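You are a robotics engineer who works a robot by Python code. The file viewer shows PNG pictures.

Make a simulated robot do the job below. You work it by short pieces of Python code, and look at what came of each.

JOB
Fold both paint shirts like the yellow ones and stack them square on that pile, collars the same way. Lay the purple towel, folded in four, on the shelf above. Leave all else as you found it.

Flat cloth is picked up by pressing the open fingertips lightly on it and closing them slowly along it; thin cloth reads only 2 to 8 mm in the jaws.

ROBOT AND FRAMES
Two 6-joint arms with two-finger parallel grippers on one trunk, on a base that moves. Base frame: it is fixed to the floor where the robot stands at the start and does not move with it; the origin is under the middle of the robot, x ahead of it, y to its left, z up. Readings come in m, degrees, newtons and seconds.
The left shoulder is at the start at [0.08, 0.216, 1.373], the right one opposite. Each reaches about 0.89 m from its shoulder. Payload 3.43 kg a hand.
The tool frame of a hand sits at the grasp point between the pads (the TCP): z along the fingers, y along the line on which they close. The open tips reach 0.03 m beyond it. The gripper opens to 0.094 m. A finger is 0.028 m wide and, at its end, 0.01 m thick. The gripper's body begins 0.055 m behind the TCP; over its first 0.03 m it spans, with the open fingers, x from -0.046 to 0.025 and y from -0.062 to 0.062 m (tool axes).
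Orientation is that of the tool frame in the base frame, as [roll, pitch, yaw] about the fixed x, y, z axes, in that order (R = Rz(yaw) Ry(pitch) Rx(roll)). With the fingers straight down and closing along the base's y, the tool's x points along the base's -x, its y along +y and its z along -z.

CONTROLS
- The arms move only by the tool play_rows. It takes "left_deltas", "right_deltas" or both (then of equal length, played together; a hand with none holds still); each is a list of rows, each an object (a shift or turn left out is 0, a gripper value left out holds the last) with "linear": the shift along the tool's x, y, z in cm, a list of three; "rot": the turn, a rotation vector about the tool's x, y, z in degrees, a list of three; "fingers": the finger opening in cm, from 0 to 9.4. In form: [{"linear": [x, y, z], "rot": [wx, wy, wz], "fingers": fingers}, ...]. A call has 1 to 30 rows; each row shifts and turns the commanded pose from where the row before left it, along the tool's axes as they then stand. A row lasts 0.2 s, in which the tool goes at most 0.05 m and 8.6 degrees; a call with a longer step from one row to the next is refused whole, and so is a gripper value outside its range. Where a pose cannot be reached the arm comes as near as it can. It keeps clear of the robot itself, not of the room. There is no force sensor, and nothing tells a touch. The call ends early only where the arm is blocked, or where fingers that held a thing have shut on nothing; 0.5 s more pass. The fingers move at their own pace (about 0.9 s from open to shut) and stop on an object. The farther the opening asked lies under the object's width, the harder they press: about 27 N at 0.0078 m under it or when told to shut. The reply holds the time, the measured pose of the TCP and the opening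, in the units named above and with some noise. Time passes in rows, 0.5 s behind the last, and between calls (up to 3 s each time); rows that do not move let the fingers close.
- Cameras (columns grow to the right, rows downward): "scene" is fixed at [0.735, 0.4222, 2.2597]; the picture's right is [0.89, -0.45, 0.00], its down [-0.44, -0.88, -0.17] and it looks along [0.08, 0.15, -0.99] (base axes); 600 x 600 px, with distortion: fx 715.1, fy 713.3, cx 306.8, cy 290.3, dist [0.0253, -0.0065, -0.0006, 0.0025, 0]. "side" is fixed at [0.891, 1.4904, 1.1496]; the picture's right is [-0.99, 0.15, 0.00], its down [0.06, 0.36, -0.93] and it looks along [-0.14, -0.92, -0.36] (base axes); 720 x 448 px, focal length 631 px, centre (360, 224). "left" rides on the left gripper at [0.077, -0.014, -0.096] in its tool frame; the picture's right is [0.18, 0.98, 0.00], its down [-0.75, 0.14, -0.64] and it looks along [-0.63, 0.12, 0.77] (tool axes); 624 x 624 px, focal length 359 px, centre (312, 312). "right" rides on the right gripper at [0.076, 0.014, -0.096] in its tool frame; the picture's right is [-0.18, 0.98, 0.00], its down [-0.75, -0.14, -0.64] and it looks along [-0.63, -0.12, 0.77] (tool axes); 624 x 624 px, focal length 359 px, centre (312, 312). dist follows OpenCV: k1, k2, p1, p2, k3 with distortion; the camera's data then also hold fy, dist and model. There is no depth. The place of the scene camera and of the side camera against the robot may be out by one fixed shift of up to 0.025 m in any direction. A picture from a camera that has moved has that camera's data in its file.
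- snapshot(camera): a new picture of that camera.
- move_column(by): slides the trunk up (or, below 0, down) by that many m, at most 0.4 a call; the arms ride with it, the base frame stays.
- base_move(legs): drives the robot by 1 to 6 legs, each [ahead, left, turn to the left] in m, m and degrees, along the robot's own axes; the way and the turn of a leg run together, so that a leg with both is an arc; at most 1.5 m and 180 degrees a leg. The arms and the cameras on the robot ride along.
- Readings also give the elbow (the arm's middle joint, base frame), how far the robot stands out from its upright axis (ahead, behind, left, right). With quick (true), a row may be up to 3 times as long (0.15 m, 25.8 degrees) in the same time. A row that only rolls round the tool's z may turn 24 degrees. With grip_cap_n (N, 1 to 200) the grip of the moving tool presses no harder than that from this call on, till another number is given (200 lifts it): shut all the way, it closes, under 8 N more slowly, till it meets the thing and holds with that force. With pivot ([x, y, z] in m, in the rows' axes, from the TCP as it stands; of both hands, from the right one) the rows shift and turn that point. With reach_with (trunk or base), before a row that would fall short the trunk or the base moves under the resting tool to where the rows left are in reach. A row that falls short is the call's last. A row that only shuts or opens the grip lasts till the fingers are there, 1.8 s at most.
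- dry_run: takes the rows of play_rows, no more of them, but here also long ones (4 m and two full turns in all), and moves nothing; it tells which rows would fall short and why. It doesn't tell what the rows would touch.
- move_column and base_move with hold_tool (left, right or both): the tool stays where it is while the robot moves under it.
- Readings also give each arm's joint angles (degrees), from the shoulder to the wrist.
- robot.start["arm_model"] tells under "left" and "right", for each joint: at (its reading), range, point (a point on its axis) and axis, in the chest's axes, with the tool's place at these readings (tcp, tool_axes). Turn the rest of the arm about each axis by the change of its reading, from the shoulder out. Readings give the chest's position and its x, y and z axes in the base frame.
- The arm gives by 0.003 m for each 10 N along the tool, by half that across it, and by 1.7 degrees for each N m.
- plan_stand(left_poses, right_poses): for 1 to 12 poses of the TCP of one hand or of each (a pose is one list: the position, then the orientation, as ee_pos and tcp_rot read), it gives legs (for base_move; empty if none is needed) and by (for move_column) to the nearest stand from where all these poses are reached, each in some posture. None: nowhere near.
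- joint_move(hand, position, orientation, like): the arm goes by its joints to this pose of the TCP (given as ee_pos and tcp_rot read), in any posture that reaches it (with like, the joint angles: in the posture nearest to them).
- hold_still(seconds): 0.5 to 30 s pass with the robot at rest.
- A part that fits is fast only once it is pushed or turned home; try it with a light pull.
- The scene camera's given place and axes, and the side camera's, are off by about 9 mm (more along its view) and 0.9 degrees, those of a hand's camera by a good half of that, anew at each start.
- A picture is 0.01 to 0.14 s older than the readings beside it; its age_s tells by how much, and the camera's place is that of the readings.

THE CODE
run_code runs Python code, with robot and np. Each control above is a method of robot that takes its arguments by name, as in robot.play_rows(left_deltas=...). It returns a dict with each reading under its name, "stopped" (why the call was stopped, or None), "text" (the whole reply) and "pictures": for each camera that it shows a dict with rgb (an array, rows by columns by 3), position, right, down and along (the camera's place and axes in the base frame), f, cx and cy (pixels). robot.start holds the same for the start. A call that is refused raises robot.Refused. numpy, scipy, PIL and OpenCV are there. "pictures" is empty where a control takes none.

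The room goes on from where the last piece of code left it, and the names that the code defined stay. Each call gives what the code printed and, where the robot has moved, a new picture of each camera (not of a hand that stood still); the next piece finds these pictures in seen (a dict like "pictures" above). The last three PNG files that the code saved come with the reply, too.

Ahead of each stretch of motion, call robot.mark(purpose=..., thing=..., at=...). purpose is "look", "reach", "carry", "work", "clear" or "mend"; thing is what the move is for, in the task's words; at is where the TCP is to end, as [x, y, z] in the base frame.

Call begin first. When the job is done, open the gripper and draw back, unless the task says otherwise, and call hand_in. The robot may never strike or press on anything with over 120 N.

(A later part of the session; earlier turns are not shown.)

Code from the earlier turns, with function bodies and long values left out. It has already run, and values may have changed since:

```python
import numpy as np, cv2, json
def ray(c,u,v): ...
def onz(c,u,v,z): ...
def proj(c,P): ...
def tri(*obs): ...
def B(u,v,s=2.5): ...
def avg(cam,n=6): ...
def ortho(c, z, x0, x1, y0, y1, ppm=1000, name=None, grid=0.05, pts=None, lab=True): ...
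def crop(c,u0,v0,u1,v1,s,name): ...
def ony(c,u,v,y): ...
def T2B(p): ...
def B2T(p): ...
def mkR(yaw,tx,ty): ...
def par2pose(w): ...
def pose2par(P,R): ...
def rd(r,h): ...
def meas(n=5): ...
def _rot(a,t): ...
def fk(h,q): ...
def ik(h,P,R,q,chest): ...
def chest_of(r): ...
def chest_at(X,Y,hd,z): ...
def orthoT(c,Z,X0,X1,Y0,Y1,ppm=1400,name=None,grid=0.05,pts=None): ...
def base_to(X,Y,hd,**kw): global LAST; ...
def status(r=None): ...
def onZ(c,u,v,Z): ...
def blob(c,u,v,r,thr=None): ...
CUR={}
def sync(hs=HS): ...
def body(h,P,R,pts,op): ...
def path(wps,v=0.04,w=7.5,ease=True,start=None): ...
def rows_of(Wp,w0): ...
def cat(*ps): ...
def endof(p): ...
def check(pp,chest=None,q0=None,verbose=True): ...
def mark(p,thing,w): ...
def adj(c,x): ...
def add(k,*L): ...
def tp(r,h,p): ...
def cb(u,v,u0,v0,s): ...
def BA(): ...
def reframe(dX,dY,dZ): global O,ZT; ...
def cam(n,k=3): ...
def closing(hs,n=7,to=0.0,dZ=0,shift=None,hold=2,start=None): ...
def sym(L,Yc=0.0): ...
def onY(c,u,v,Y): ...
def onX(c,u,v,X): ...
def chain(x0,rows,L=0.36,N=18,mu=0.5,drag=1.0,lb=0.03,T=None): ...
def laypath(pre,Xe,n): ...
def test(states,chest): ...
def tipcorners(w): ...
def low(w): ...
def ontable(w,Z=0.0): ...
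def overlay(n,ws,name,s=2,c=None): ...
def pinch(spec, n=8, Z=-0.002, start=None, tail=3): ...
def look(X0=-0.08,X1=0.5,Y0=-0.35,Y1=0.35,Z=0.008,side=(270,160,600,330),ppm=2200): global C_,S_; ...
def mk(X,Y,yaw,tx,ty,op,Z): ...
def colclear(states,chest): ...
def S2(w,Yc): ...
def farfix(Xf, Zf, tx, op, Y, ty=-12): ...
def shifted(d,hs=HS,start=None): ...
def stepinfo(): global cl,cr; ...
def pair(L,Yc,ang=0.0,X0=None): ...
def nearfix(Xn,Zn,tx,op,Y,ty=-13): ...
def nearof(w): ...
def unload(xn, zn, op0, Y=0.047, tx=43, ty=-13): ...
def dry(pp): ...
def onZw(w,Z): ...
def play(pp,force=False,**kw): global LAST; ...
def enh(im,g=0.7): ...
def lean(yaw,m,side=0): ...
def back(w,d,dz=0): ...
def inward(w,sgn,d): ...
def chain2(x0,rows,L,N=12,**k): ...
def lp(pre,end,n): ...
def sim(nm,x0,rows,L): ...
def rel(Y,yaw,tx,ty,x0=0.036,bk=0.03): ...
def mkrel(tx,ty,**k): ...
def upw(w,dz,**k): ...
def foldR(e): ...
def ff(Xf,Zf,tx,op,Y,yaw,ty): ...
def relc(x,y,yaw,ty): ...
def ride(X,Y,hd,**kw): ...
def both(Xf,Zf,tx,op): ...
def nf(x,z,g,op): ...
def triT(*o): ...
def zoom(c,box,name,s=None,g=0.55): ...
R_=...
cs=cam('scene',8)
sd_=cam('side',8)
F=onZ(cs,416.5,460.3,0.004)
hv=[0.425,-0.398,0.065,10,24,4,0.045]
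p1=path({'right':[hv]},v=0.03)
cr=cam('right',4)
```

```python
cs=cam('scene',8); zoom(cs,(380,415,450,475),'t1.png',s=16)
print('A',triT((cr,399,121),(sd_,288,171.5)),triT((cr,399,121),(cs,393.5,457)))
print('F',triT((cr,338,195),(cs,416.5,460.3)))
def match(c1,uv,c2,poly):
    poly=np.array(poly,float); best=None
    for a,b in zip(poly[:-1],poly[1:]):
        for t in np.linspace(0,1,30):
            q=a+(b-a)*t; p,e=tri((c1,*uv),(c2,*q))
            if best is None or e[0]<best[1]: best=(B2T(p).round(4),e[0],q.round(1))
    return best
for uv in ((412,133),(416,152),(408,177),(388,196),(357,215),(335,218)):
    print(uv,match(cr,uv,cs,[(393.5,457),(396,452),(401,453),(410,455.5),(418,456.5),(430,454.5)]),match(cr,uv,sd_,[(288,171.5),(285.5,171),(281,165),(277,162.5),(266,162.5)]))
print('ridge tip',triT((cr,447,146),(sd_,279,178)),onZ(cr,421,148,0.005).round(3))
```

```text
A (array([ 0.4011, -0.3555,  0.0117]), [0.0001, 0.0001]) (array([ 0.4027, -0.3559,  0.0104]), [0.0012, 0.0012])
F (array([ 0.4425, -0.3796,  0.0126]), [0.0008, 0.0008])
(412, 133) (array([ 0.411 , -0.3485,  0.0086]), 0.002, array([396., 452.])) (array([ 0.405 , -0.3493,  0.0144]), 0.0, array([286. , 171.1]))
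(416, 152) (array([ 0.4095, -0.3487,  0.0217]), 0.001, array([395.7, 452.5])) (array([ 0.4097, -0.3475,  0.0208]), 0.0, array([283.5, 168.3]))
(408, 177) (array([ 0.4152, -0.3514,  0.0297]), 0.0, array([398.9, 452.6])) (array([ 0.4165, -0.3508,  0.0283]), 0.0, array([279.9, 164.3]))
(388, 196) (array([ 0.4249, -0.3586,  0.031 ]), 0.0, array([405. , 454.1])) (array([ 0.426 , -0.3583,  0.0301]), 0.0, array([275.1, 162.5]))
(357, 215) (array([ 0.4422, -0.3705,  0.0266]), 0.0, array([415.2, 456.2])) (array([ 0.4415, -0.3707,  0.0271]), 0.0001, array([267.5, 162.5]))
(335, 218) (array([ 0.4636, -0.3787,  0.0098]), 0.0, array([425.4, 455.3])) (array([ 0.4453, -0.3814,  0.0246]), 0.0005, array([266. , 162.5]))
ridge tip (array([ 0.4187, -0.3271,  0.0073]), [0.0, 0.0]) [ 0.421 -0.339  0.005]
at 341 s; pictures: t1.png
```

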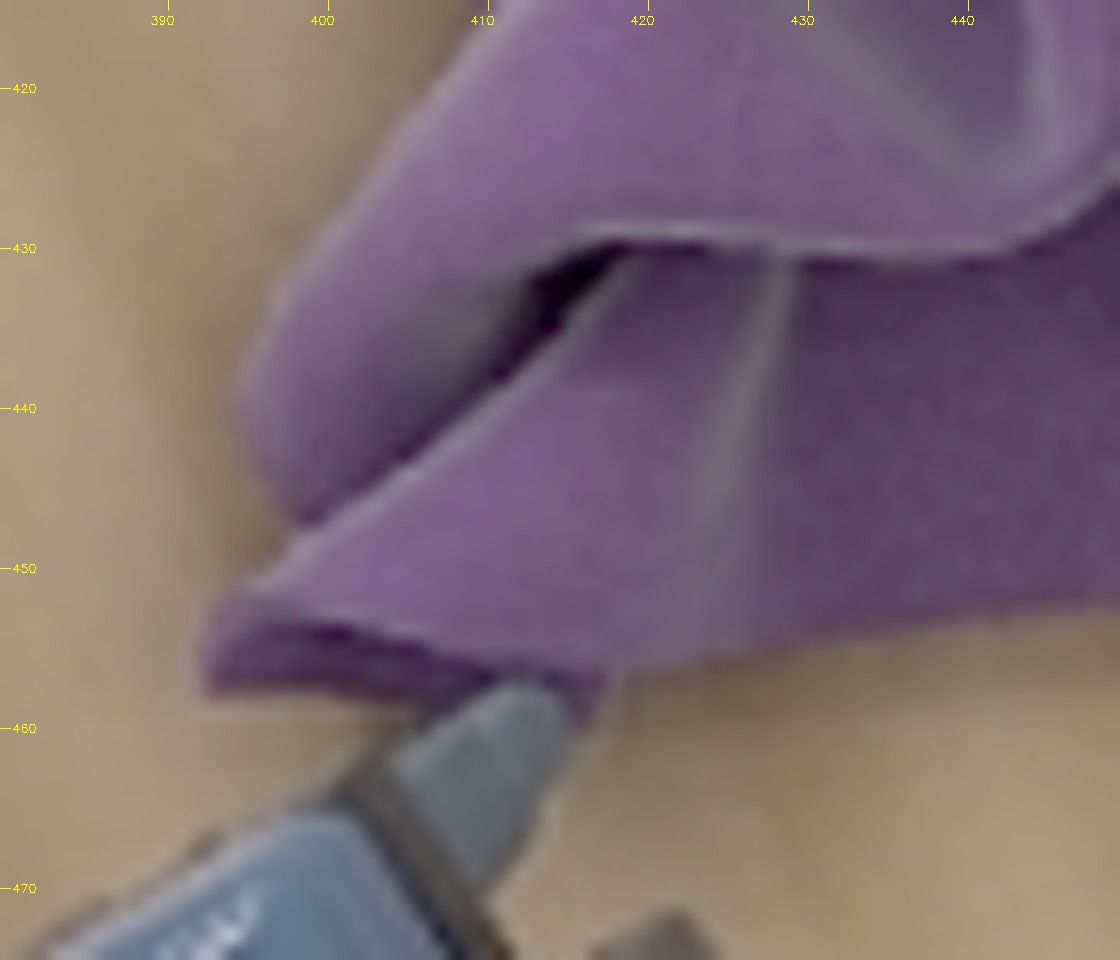

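```python
a2=np.array([0.85,0.53]); ln=58; u=np.r_[np.cos(np.radians(ln))*a2,np.sin(np.radians(ln))]
def lowpose(d,z,op=0.036):
    P=np.r_[np.array([0.433,-0.3645])+d*a2,z]+op/2*u
    return np.r_[P,-58,ln*a2[0],ln*a2[1],op]
W=[[0.40,-0.395,0.066,-30,39,19,0.04],lowpose(-0.035,0.028),lowpose(-0.004,0.021),lowpose(0.019,0.0165)]
p1=path({'right':W},v=[0.03,0.02,0.012,0.008],w=8); check(p1); print(dry(p1)['text'][:200]); print(np.array(W).round(3))
overlay('right',[W[2],W[3]],'r.png',c=cr)
mark('mend','purple towel: grip the corner anew',W[-1])
```

```text
rows 21 ikerr {'left': (np.float64(0.0), 20), 'right': (np.float64(0.0002), 0)} clear {'table': (0.028, 'right', 20)}
   right qmin [ 19.  28.   0.  40.  13. -77. -27.] qmax [ 29.  37.   0.  70.  60. -54.  12.] maxstep 5.0
every row is in reach
[[  0.4    -0.395   0.066 -30.     39.     19.      0.04 ]
 [  0.411  -0.378   0.043 -58.     49.3    30.74    0.036]
 [  0.438  -0.362   0.036 -58.     49.3    30.74    0.036]
 [  0.457  -0.349   0.032 -58.     49.3    30.74    0.036]]
at 341 s; pictures: scene, side, r.png
```

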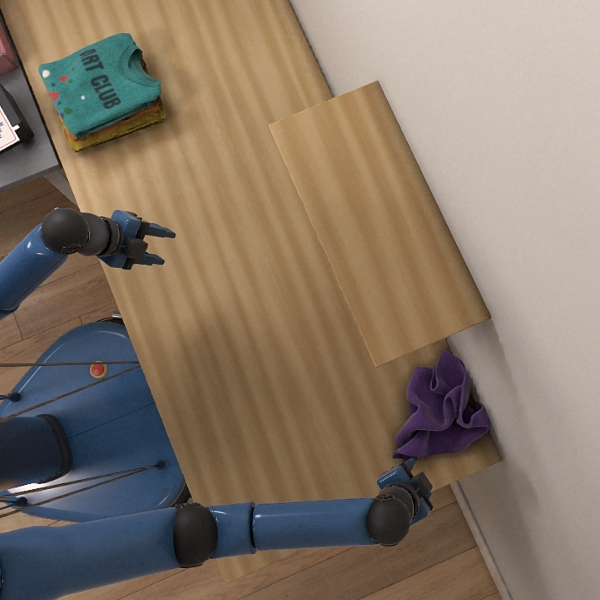

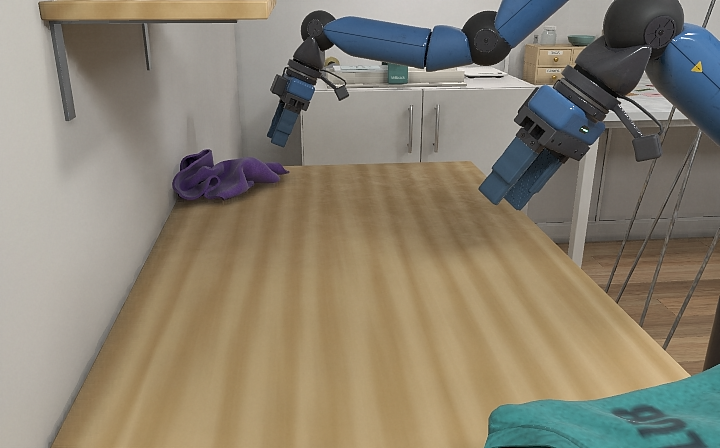

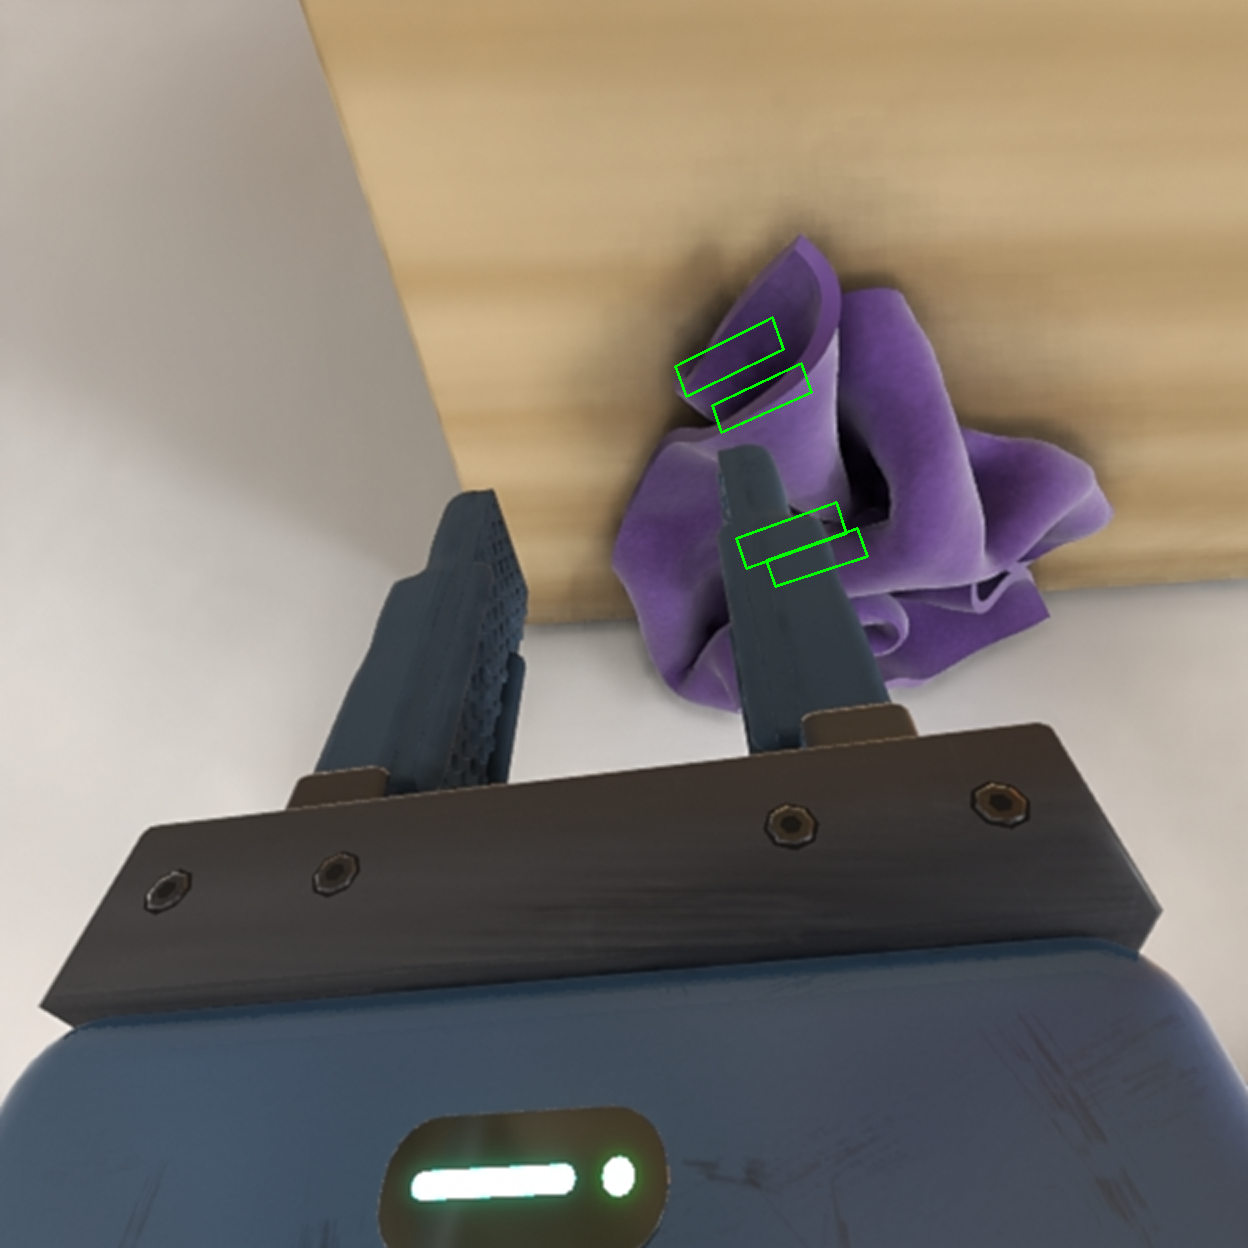

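```python
for w in W[1:]: w[:2]+=0.002*np.array([-0.53,0.85])
p1=path({'right':W},v=[0.03,0.02,0.012,0.008],w=8.3)
play(p1); cr=cam('right',3); zoom(cr,(120,100,500,400),'t3.png',s=4,g=0.8)
cs=cam('scene',4); zoom(cs,(370,390,480,480),'t1.png',s=12)
```

```text
rows 21 ikerr {'left': (np.float64(0.0), 20), 'right': (np.float64(0.0002), 0)} clear {'table': (0.028, 'right', 20)}
   right qmin [ 19.  27.   0.  41.  13. -77. -27.] qmax [ 29.  37.   0.  70.  60. -54.  12.] maxstep 5.0
right at [  0.4567  -0.348    0.0305 -58.15    49.352   30.6592] err mm [ 0.5 -0.3 -1.2] [-0.2  0.1 -0.1] open 0.0355
t 345.5 chest 1.3126
at 345 s; pictures: scene, right, side, t3.png, t1.png
```

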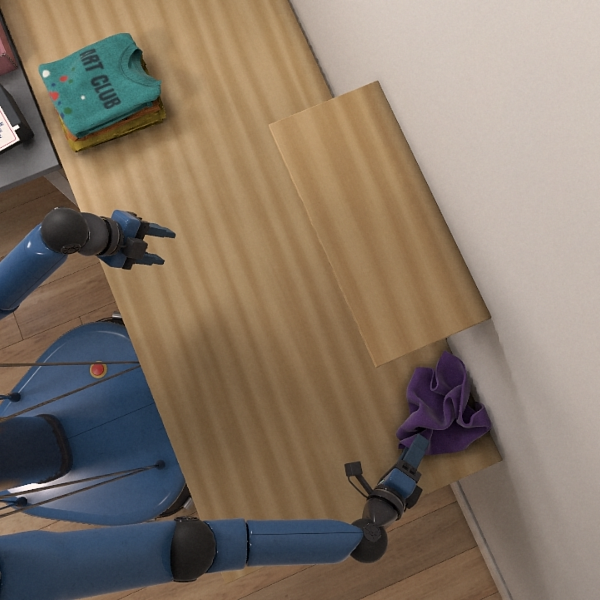

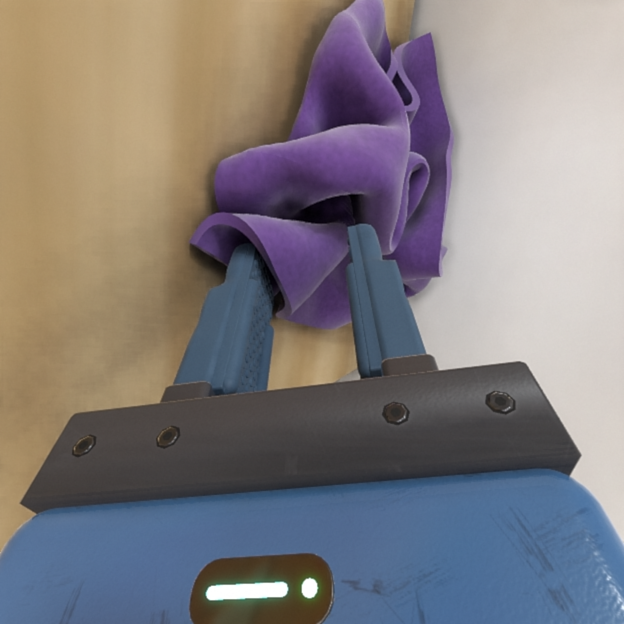

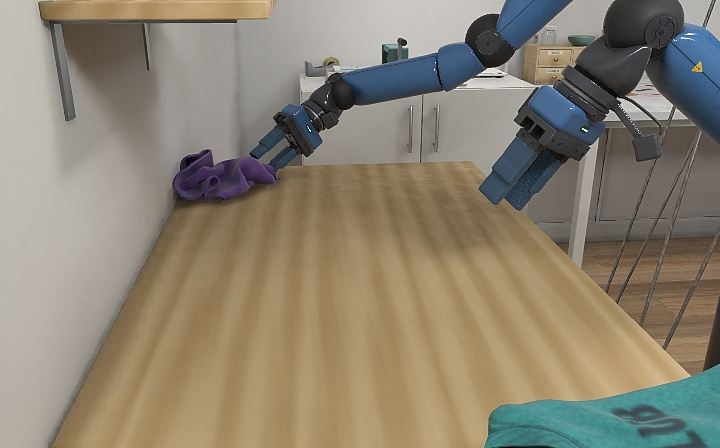

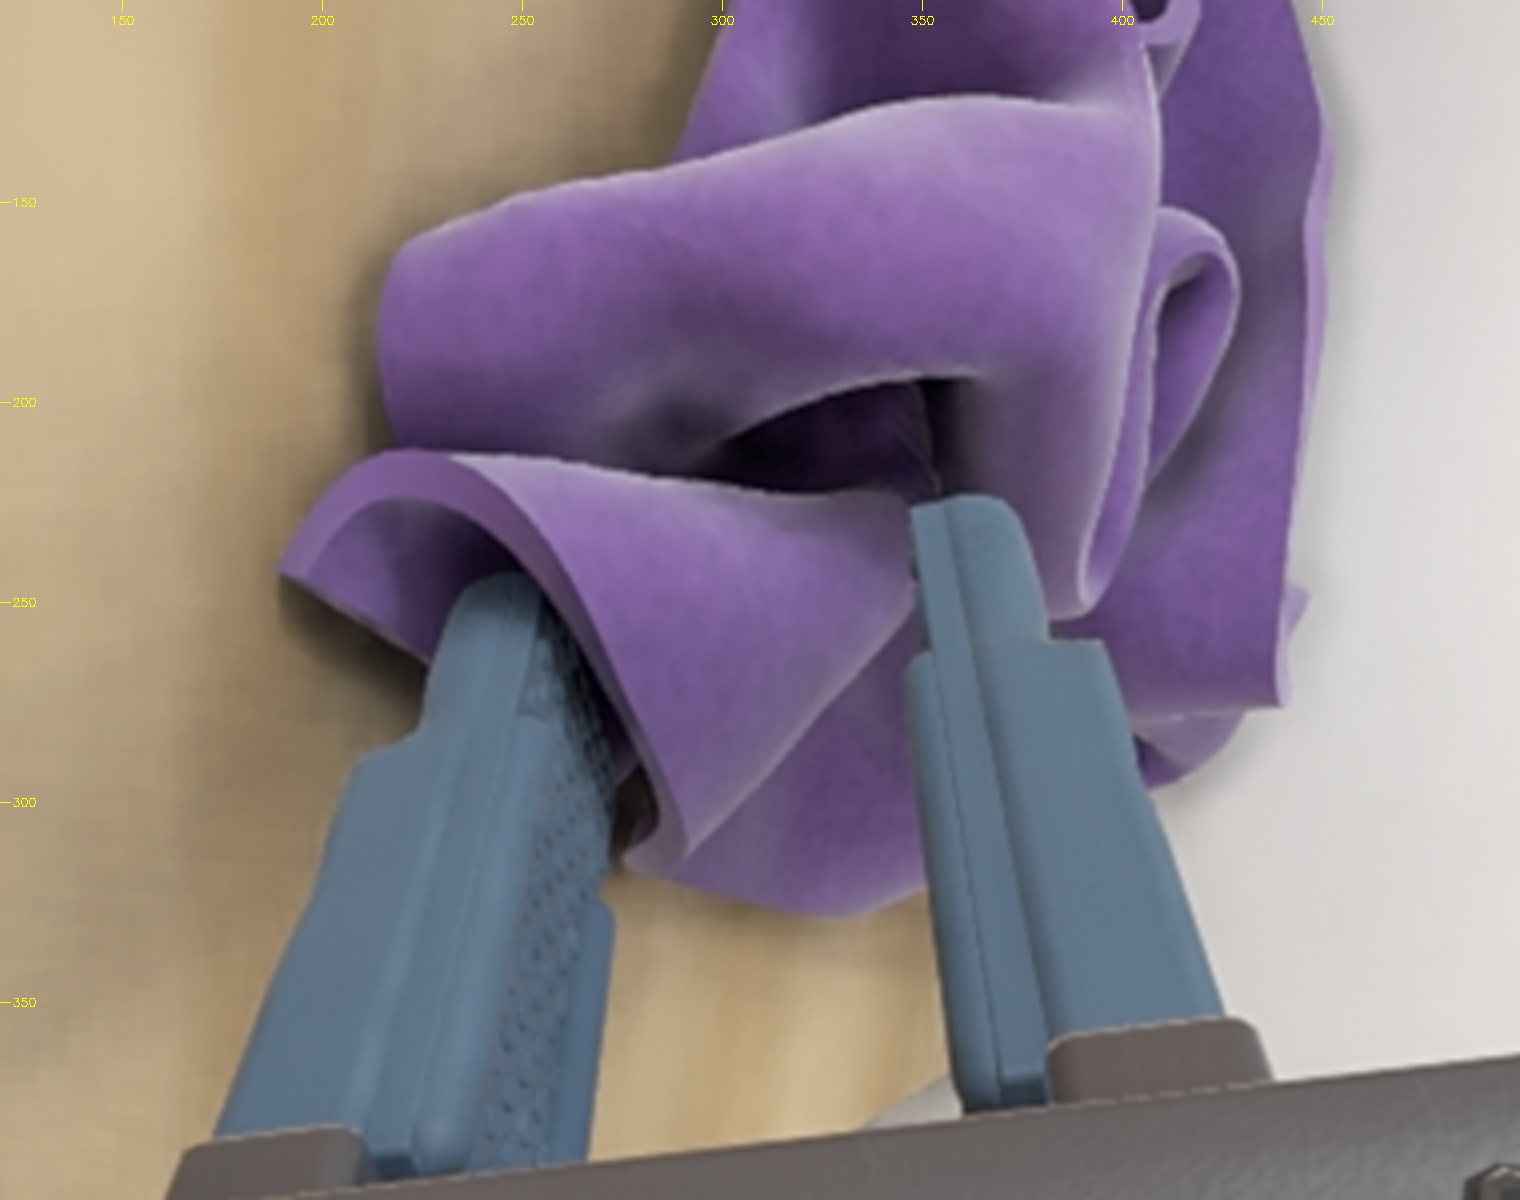

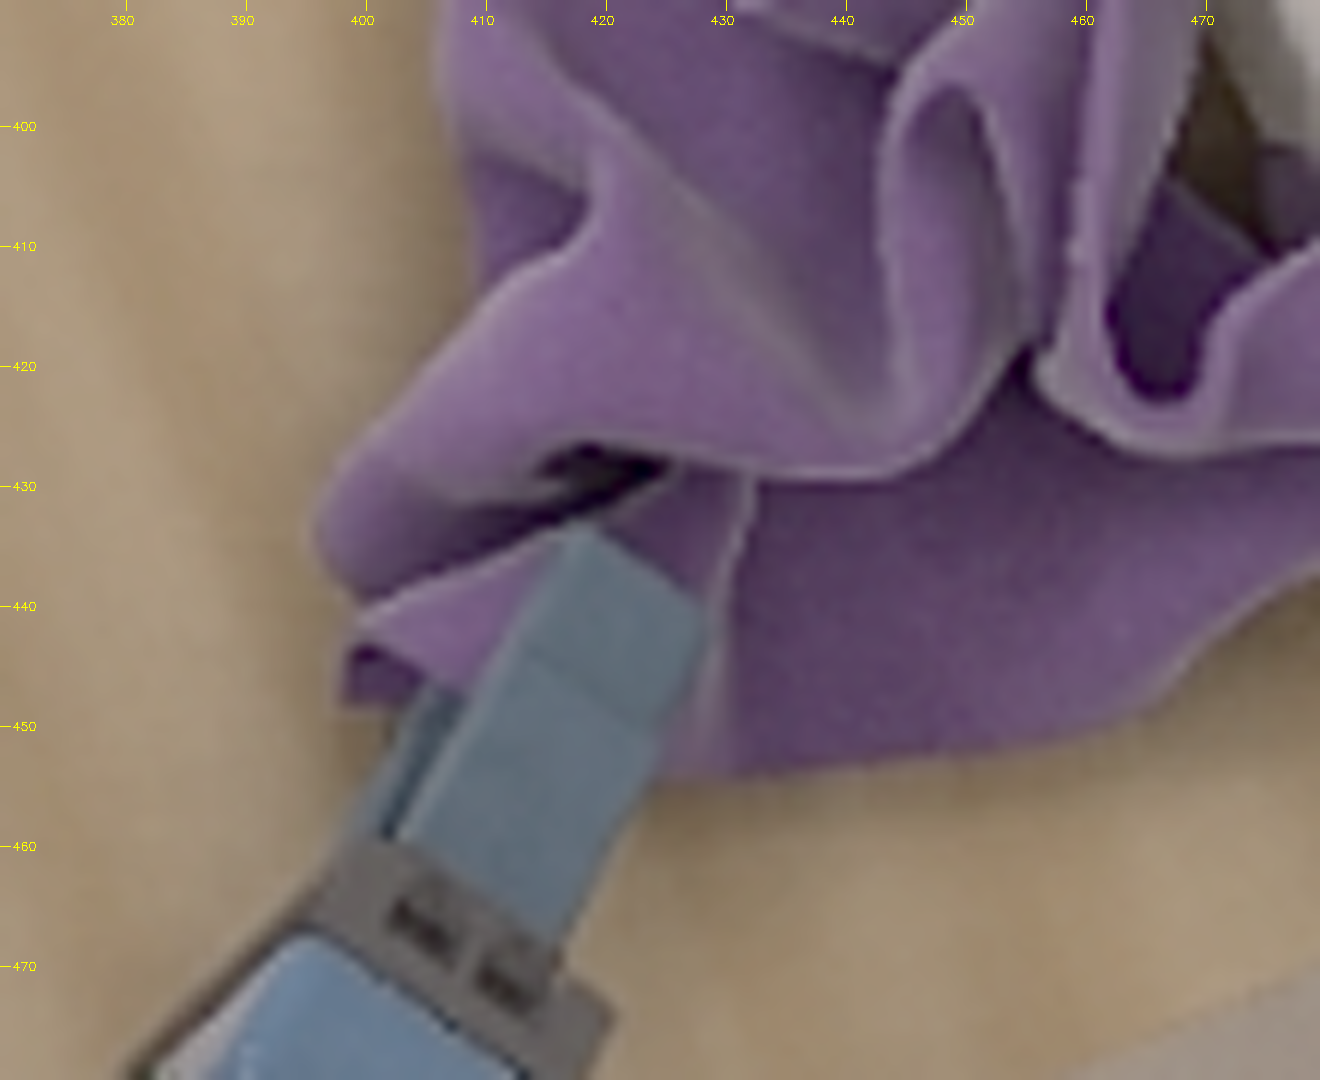

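```python
Pl=np.r_[np.array([0.433,-0.3645])+0.021*a2+0.002*np.array([-0.53,0.85]),0.0165]
def lp2(ln,g,op=None,dz=0,dd=0):
    u=np.r_[np.cos(np.radians(ln))*a2,np.sin(np.radians(ln))]
    return np.r_[Pl+np.r_[dd*a2,dz]+g/2*u,-58,ln*a2[0],ln*a2[1],g if op is None else op]
rows=[lp2(52,0.036,0.040),lp2(45,0.040),lp2(38,0.040,dz=-0.001),lp2(32,0.040,dz=-0.002),lp2(29,0.040,0.033,dz=-0.004),lp2(29,0.033,0.026,dz=-0.004,dd=0.001),lp2(29,0.026,0.019,dz=-0.004,dd=0.003),lp2(30,0.019,0.012,dz=-0.004,dd=0.005),lp2(31,0.012,0.004,dz=-0.0035,dd=0.007),lp2(32,0.007,0,dz=-0.003,dd=0.008),lp2(32,0.005,0,dz=-0.003,dd=0.008),lp2(32,0.005,0,dz=-0.0028,dd=0.008)]
pp={'right':np.array(rows)}
mark('mend','purple towel: grip the corner anew',rows[-1])
play(pp); cr=cam('right',3); zoom(cr,(120,100,500,400),'t3.png',s=4,g=0.8)
cs=cam('scene',4); zoom(cs,(370,390,480,480),'t1.png',s=12)
```

```text
rows 12 ikerr {'left': (np.float64(0.0), 11), 'right': (np.float64(0.0002), 11)} clear {'table': (0.038, 'right', 0)}
   right qmin [ 16.  38.   0.  28.  25. -61.  15.] qmax [ 22.  50.   0.  42.  51. -56.  33.] maxstep 9.0
right at [  0.4593  -0.3462   0.0149 -58.05    27.322   17.0396] err mm [ 0.9  0.1 -0.1] [-0.1  0.1  0.1] open 0.0042
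t 347.9 chest 1.3126
at 348 s; pictures: scene, right, side, t3.png, t1.png
```

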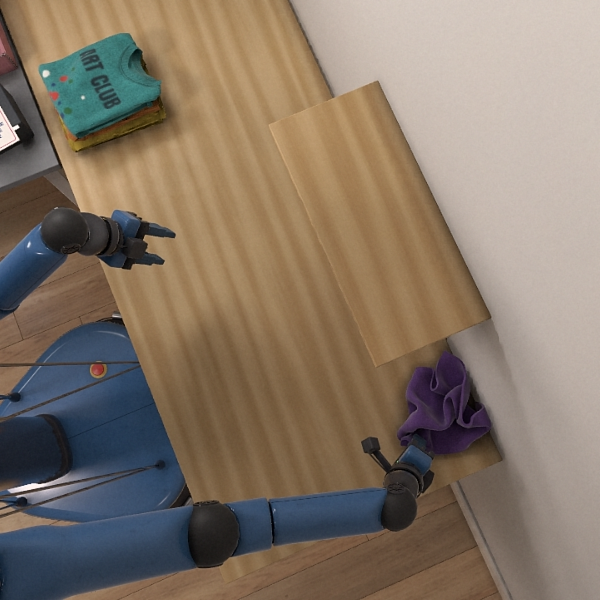

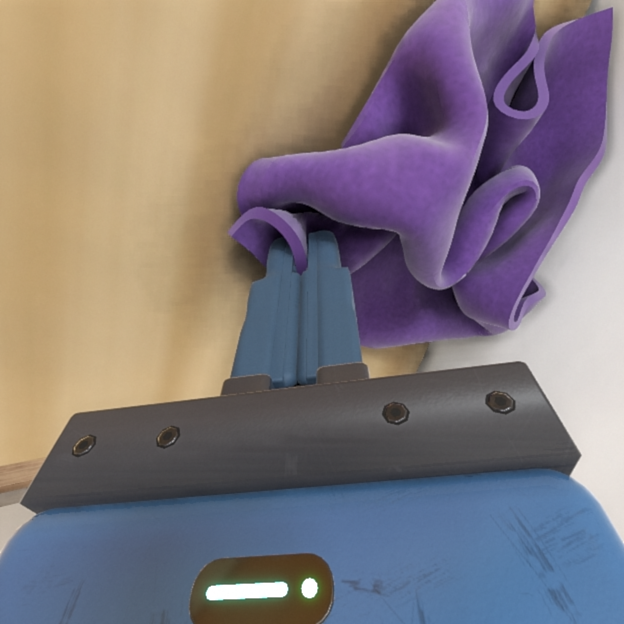

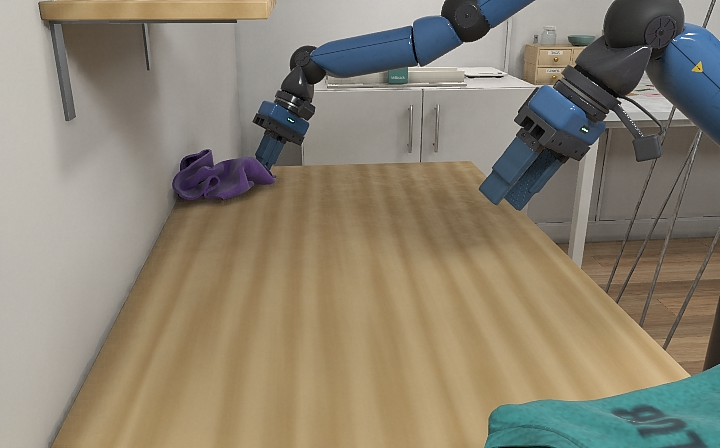

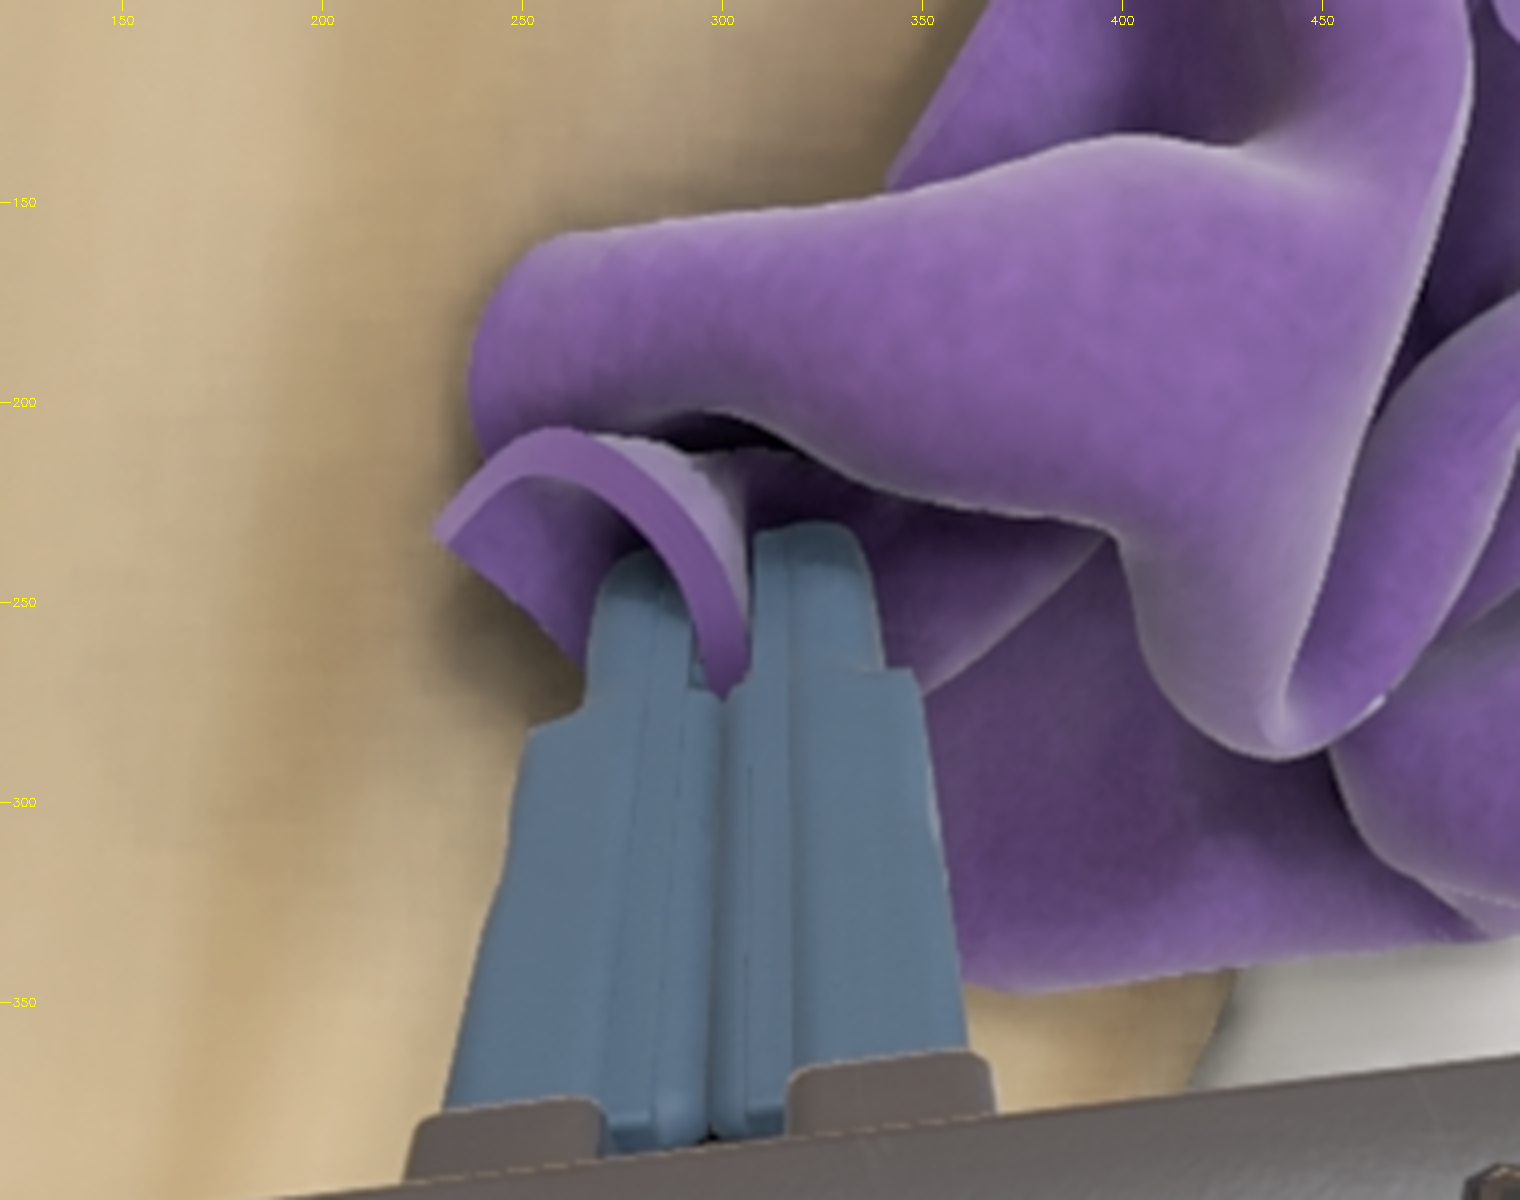

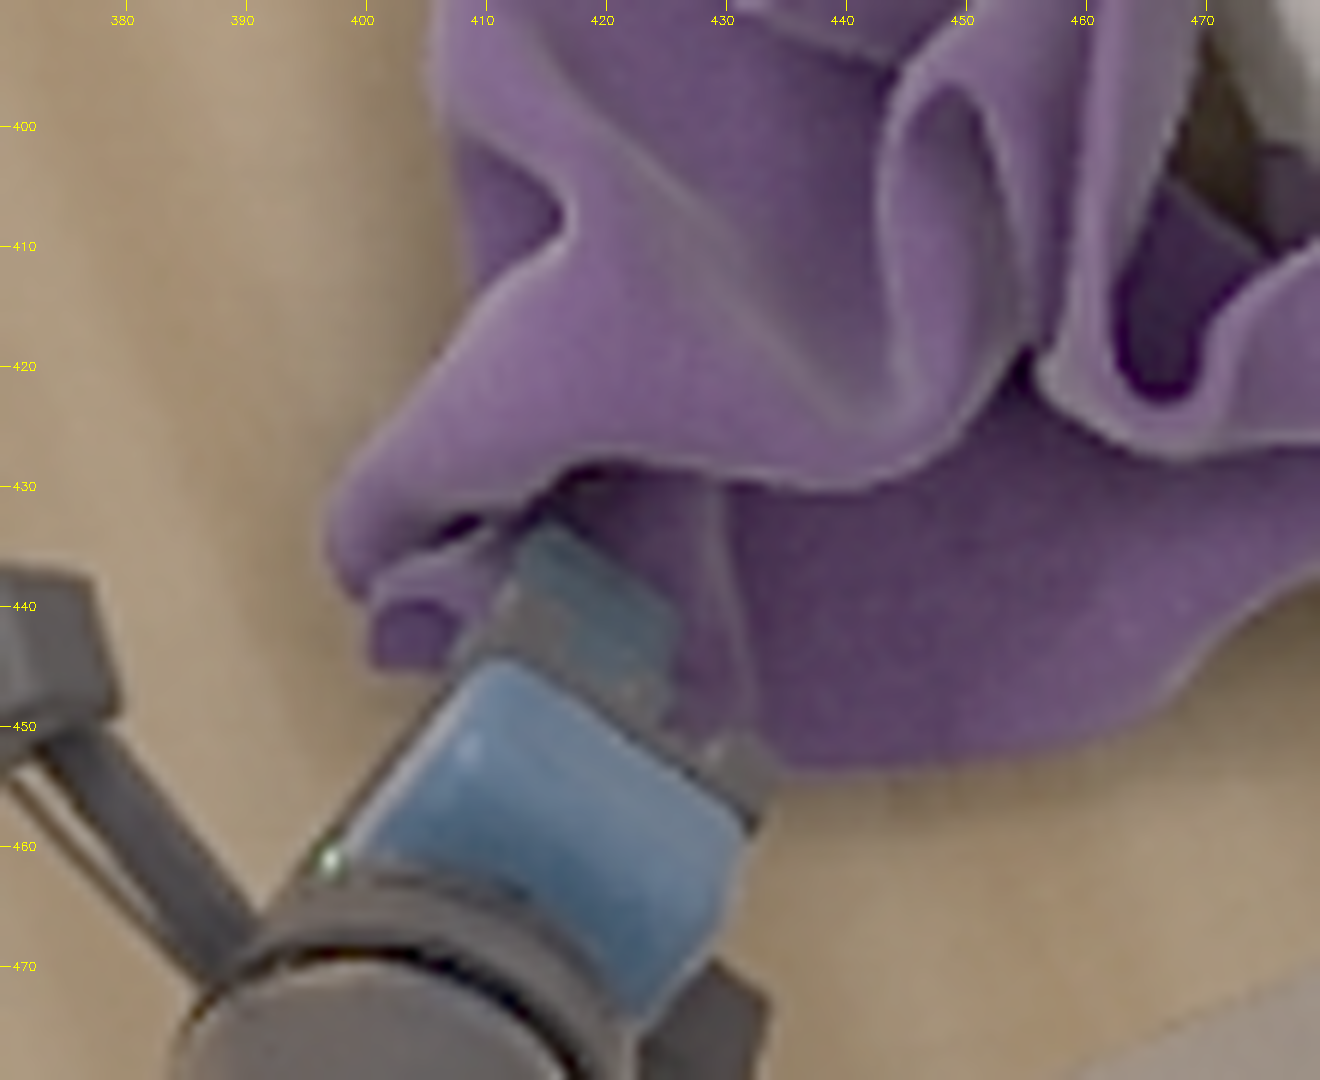

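```python
R_=[[0.435,-0.35,0.07,-50,32,14,0],[0.385,-0.335,0.18,-15,40,10,0],[0.325,-0.25,0.30,38,50,6,0],[0.295,-0.14,0.37,85,56,6,0]]
p1=path({'right':R_},v=[0.022,0.035,0.04,0.04],w=8.3)
mark('carry','purple towel: lift it by its corner',R_[-1])
play(p1); look(X0=0.0,X1=0.62,Y0=-0.45,Y1=0.2,Z=0.1,side=(230,0,520,260),ppm=1800)
```

```text
rows 23 ikerr {'left': (np.float64(0.0), 22), 'right': (np.float64(0.0002), 22)} clear {}
   right qmin [ -13.   20.    0.   40.   -6. -104.  -77.] qmax [ 18.  43.   0. 137.  27. -63.  32.] maxstep 11.0
right at [ 0.2957 -0.1406  0.3697 85.1181 55.9683  6.1962] err mm [ 0.7 -0.6 -0.3] [ 0.1 -0.   0.2] open 0.0038
t 353.1 chest 1.3125
at 360 s; pictures: scene, right, side, top.png, a.png
```

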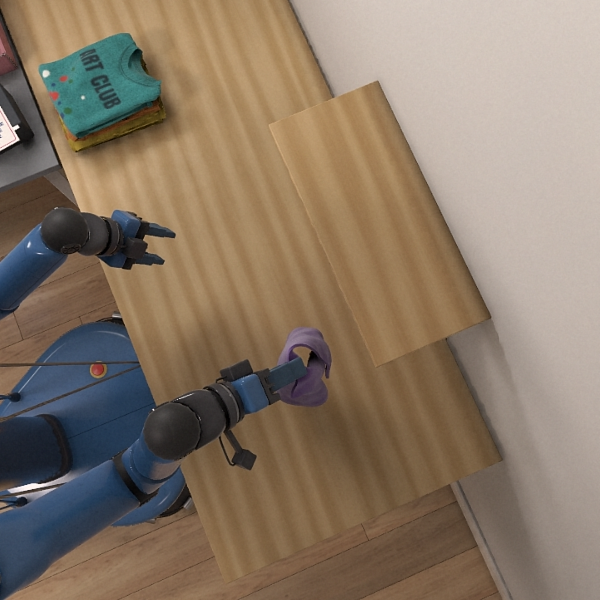

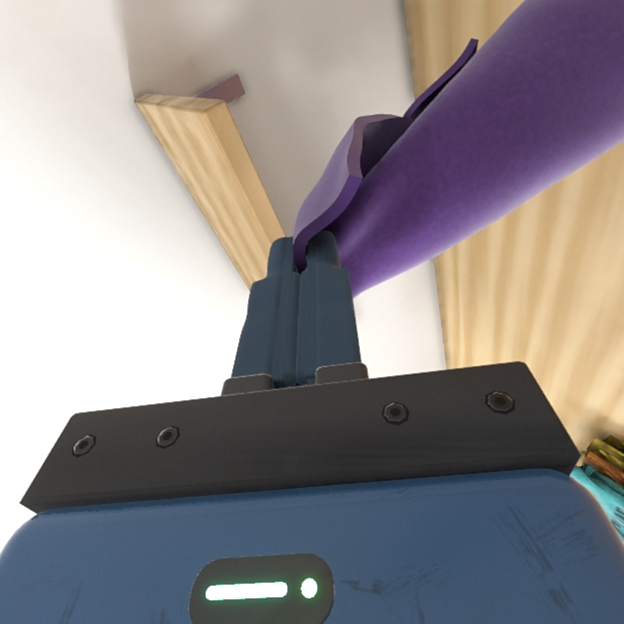

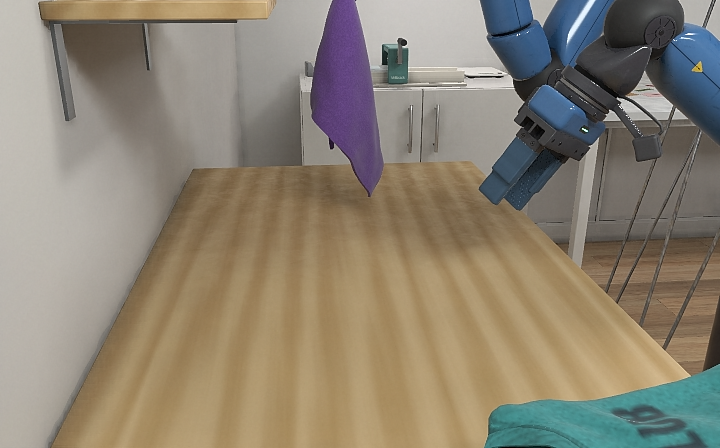

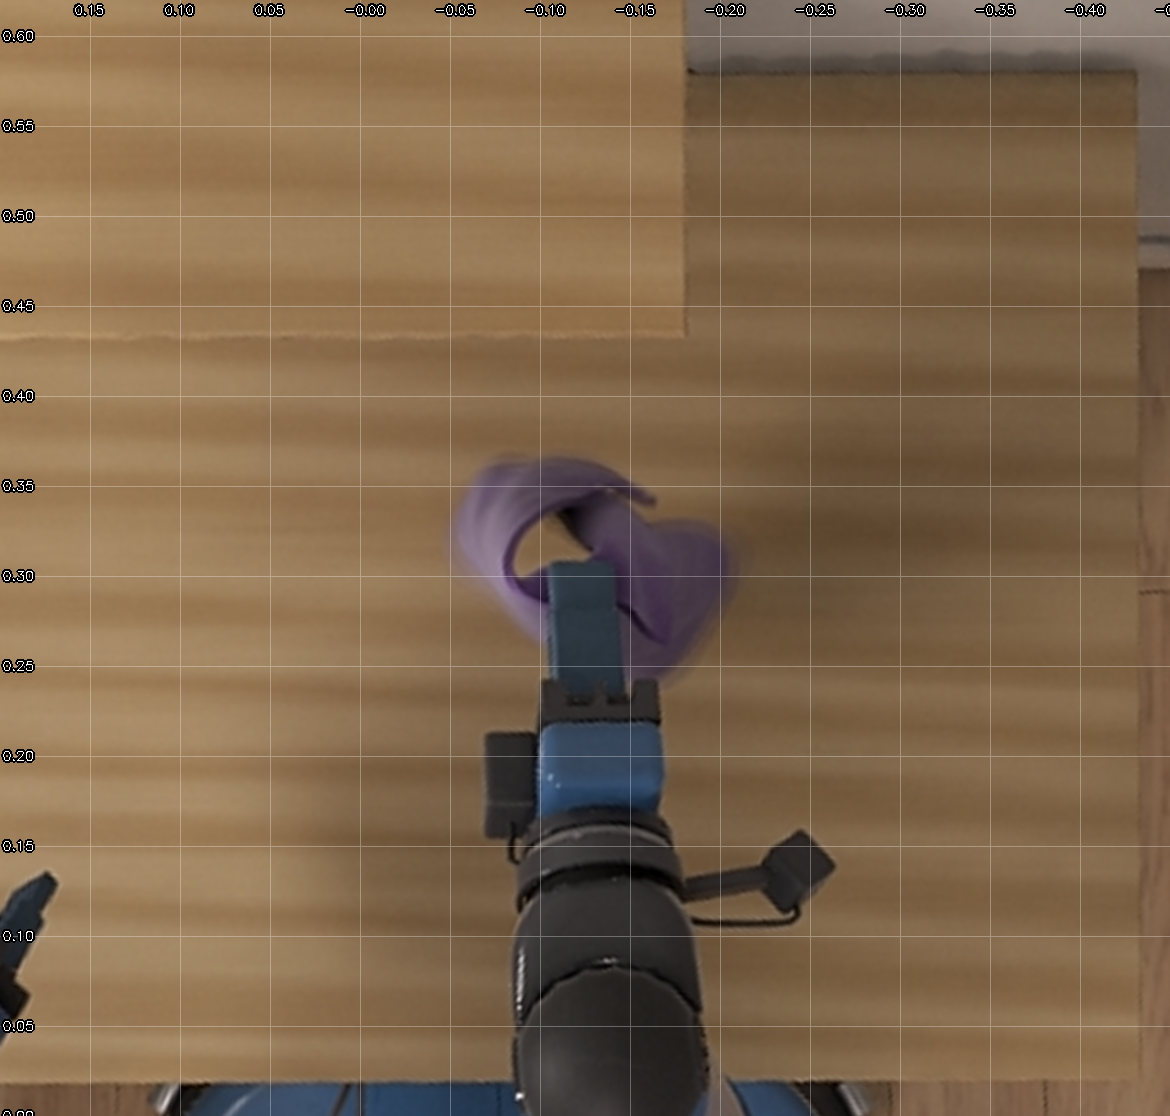

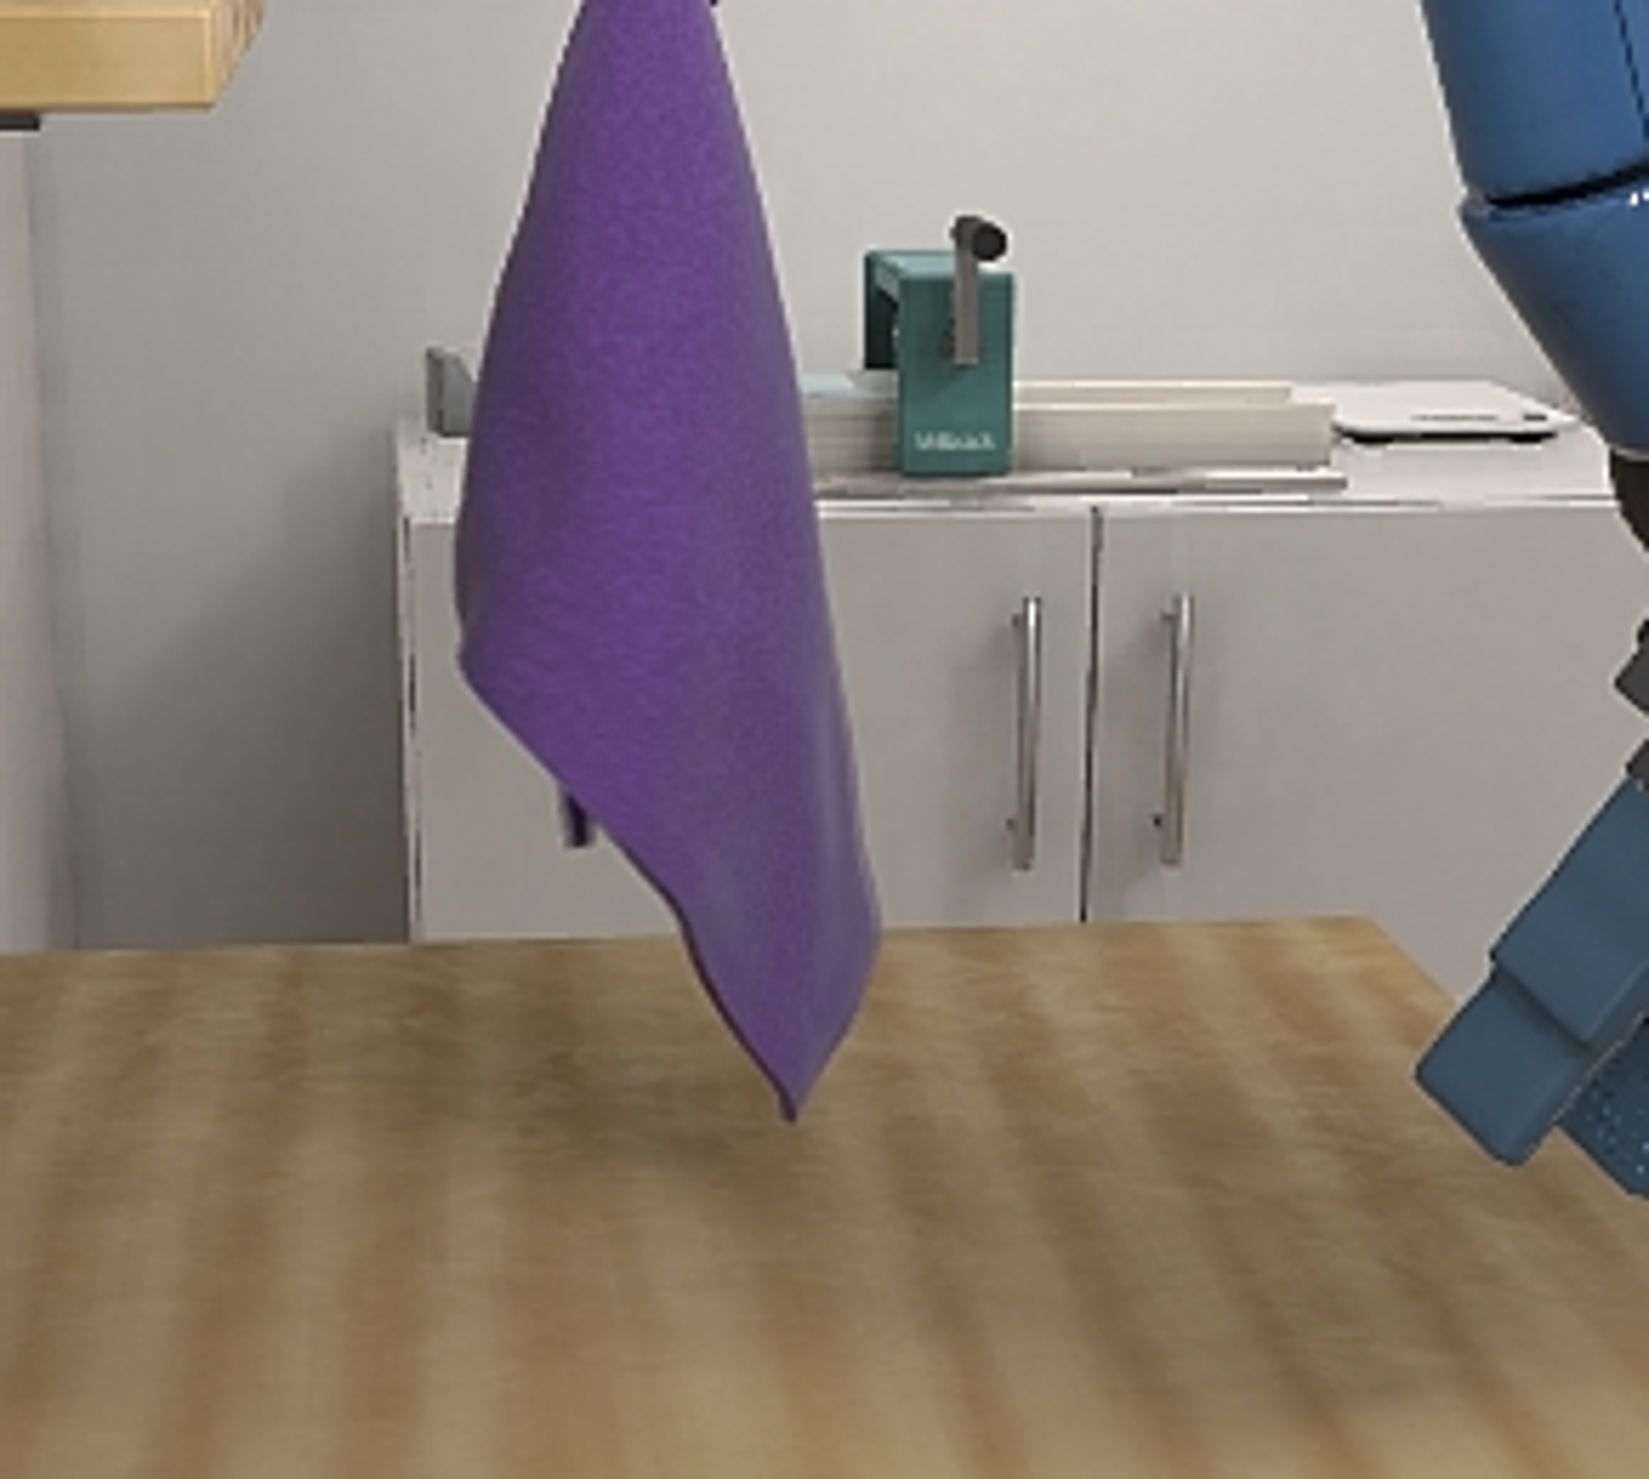

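```python
cs=cam('scene',4); sd_=cam('side',4); cr=cam('right',3); cl=cam('left',2)
zoom(cs,(255,310,355,420),'t1.png',s=12); zoom(sd_,(280,0,420,215),'t2.png',s=6); zoom(cr,(250,0,624,320),'t3.png',s=4)
```

```text
at 361 s; pictures: t1.png, t2.png, t3.png
```

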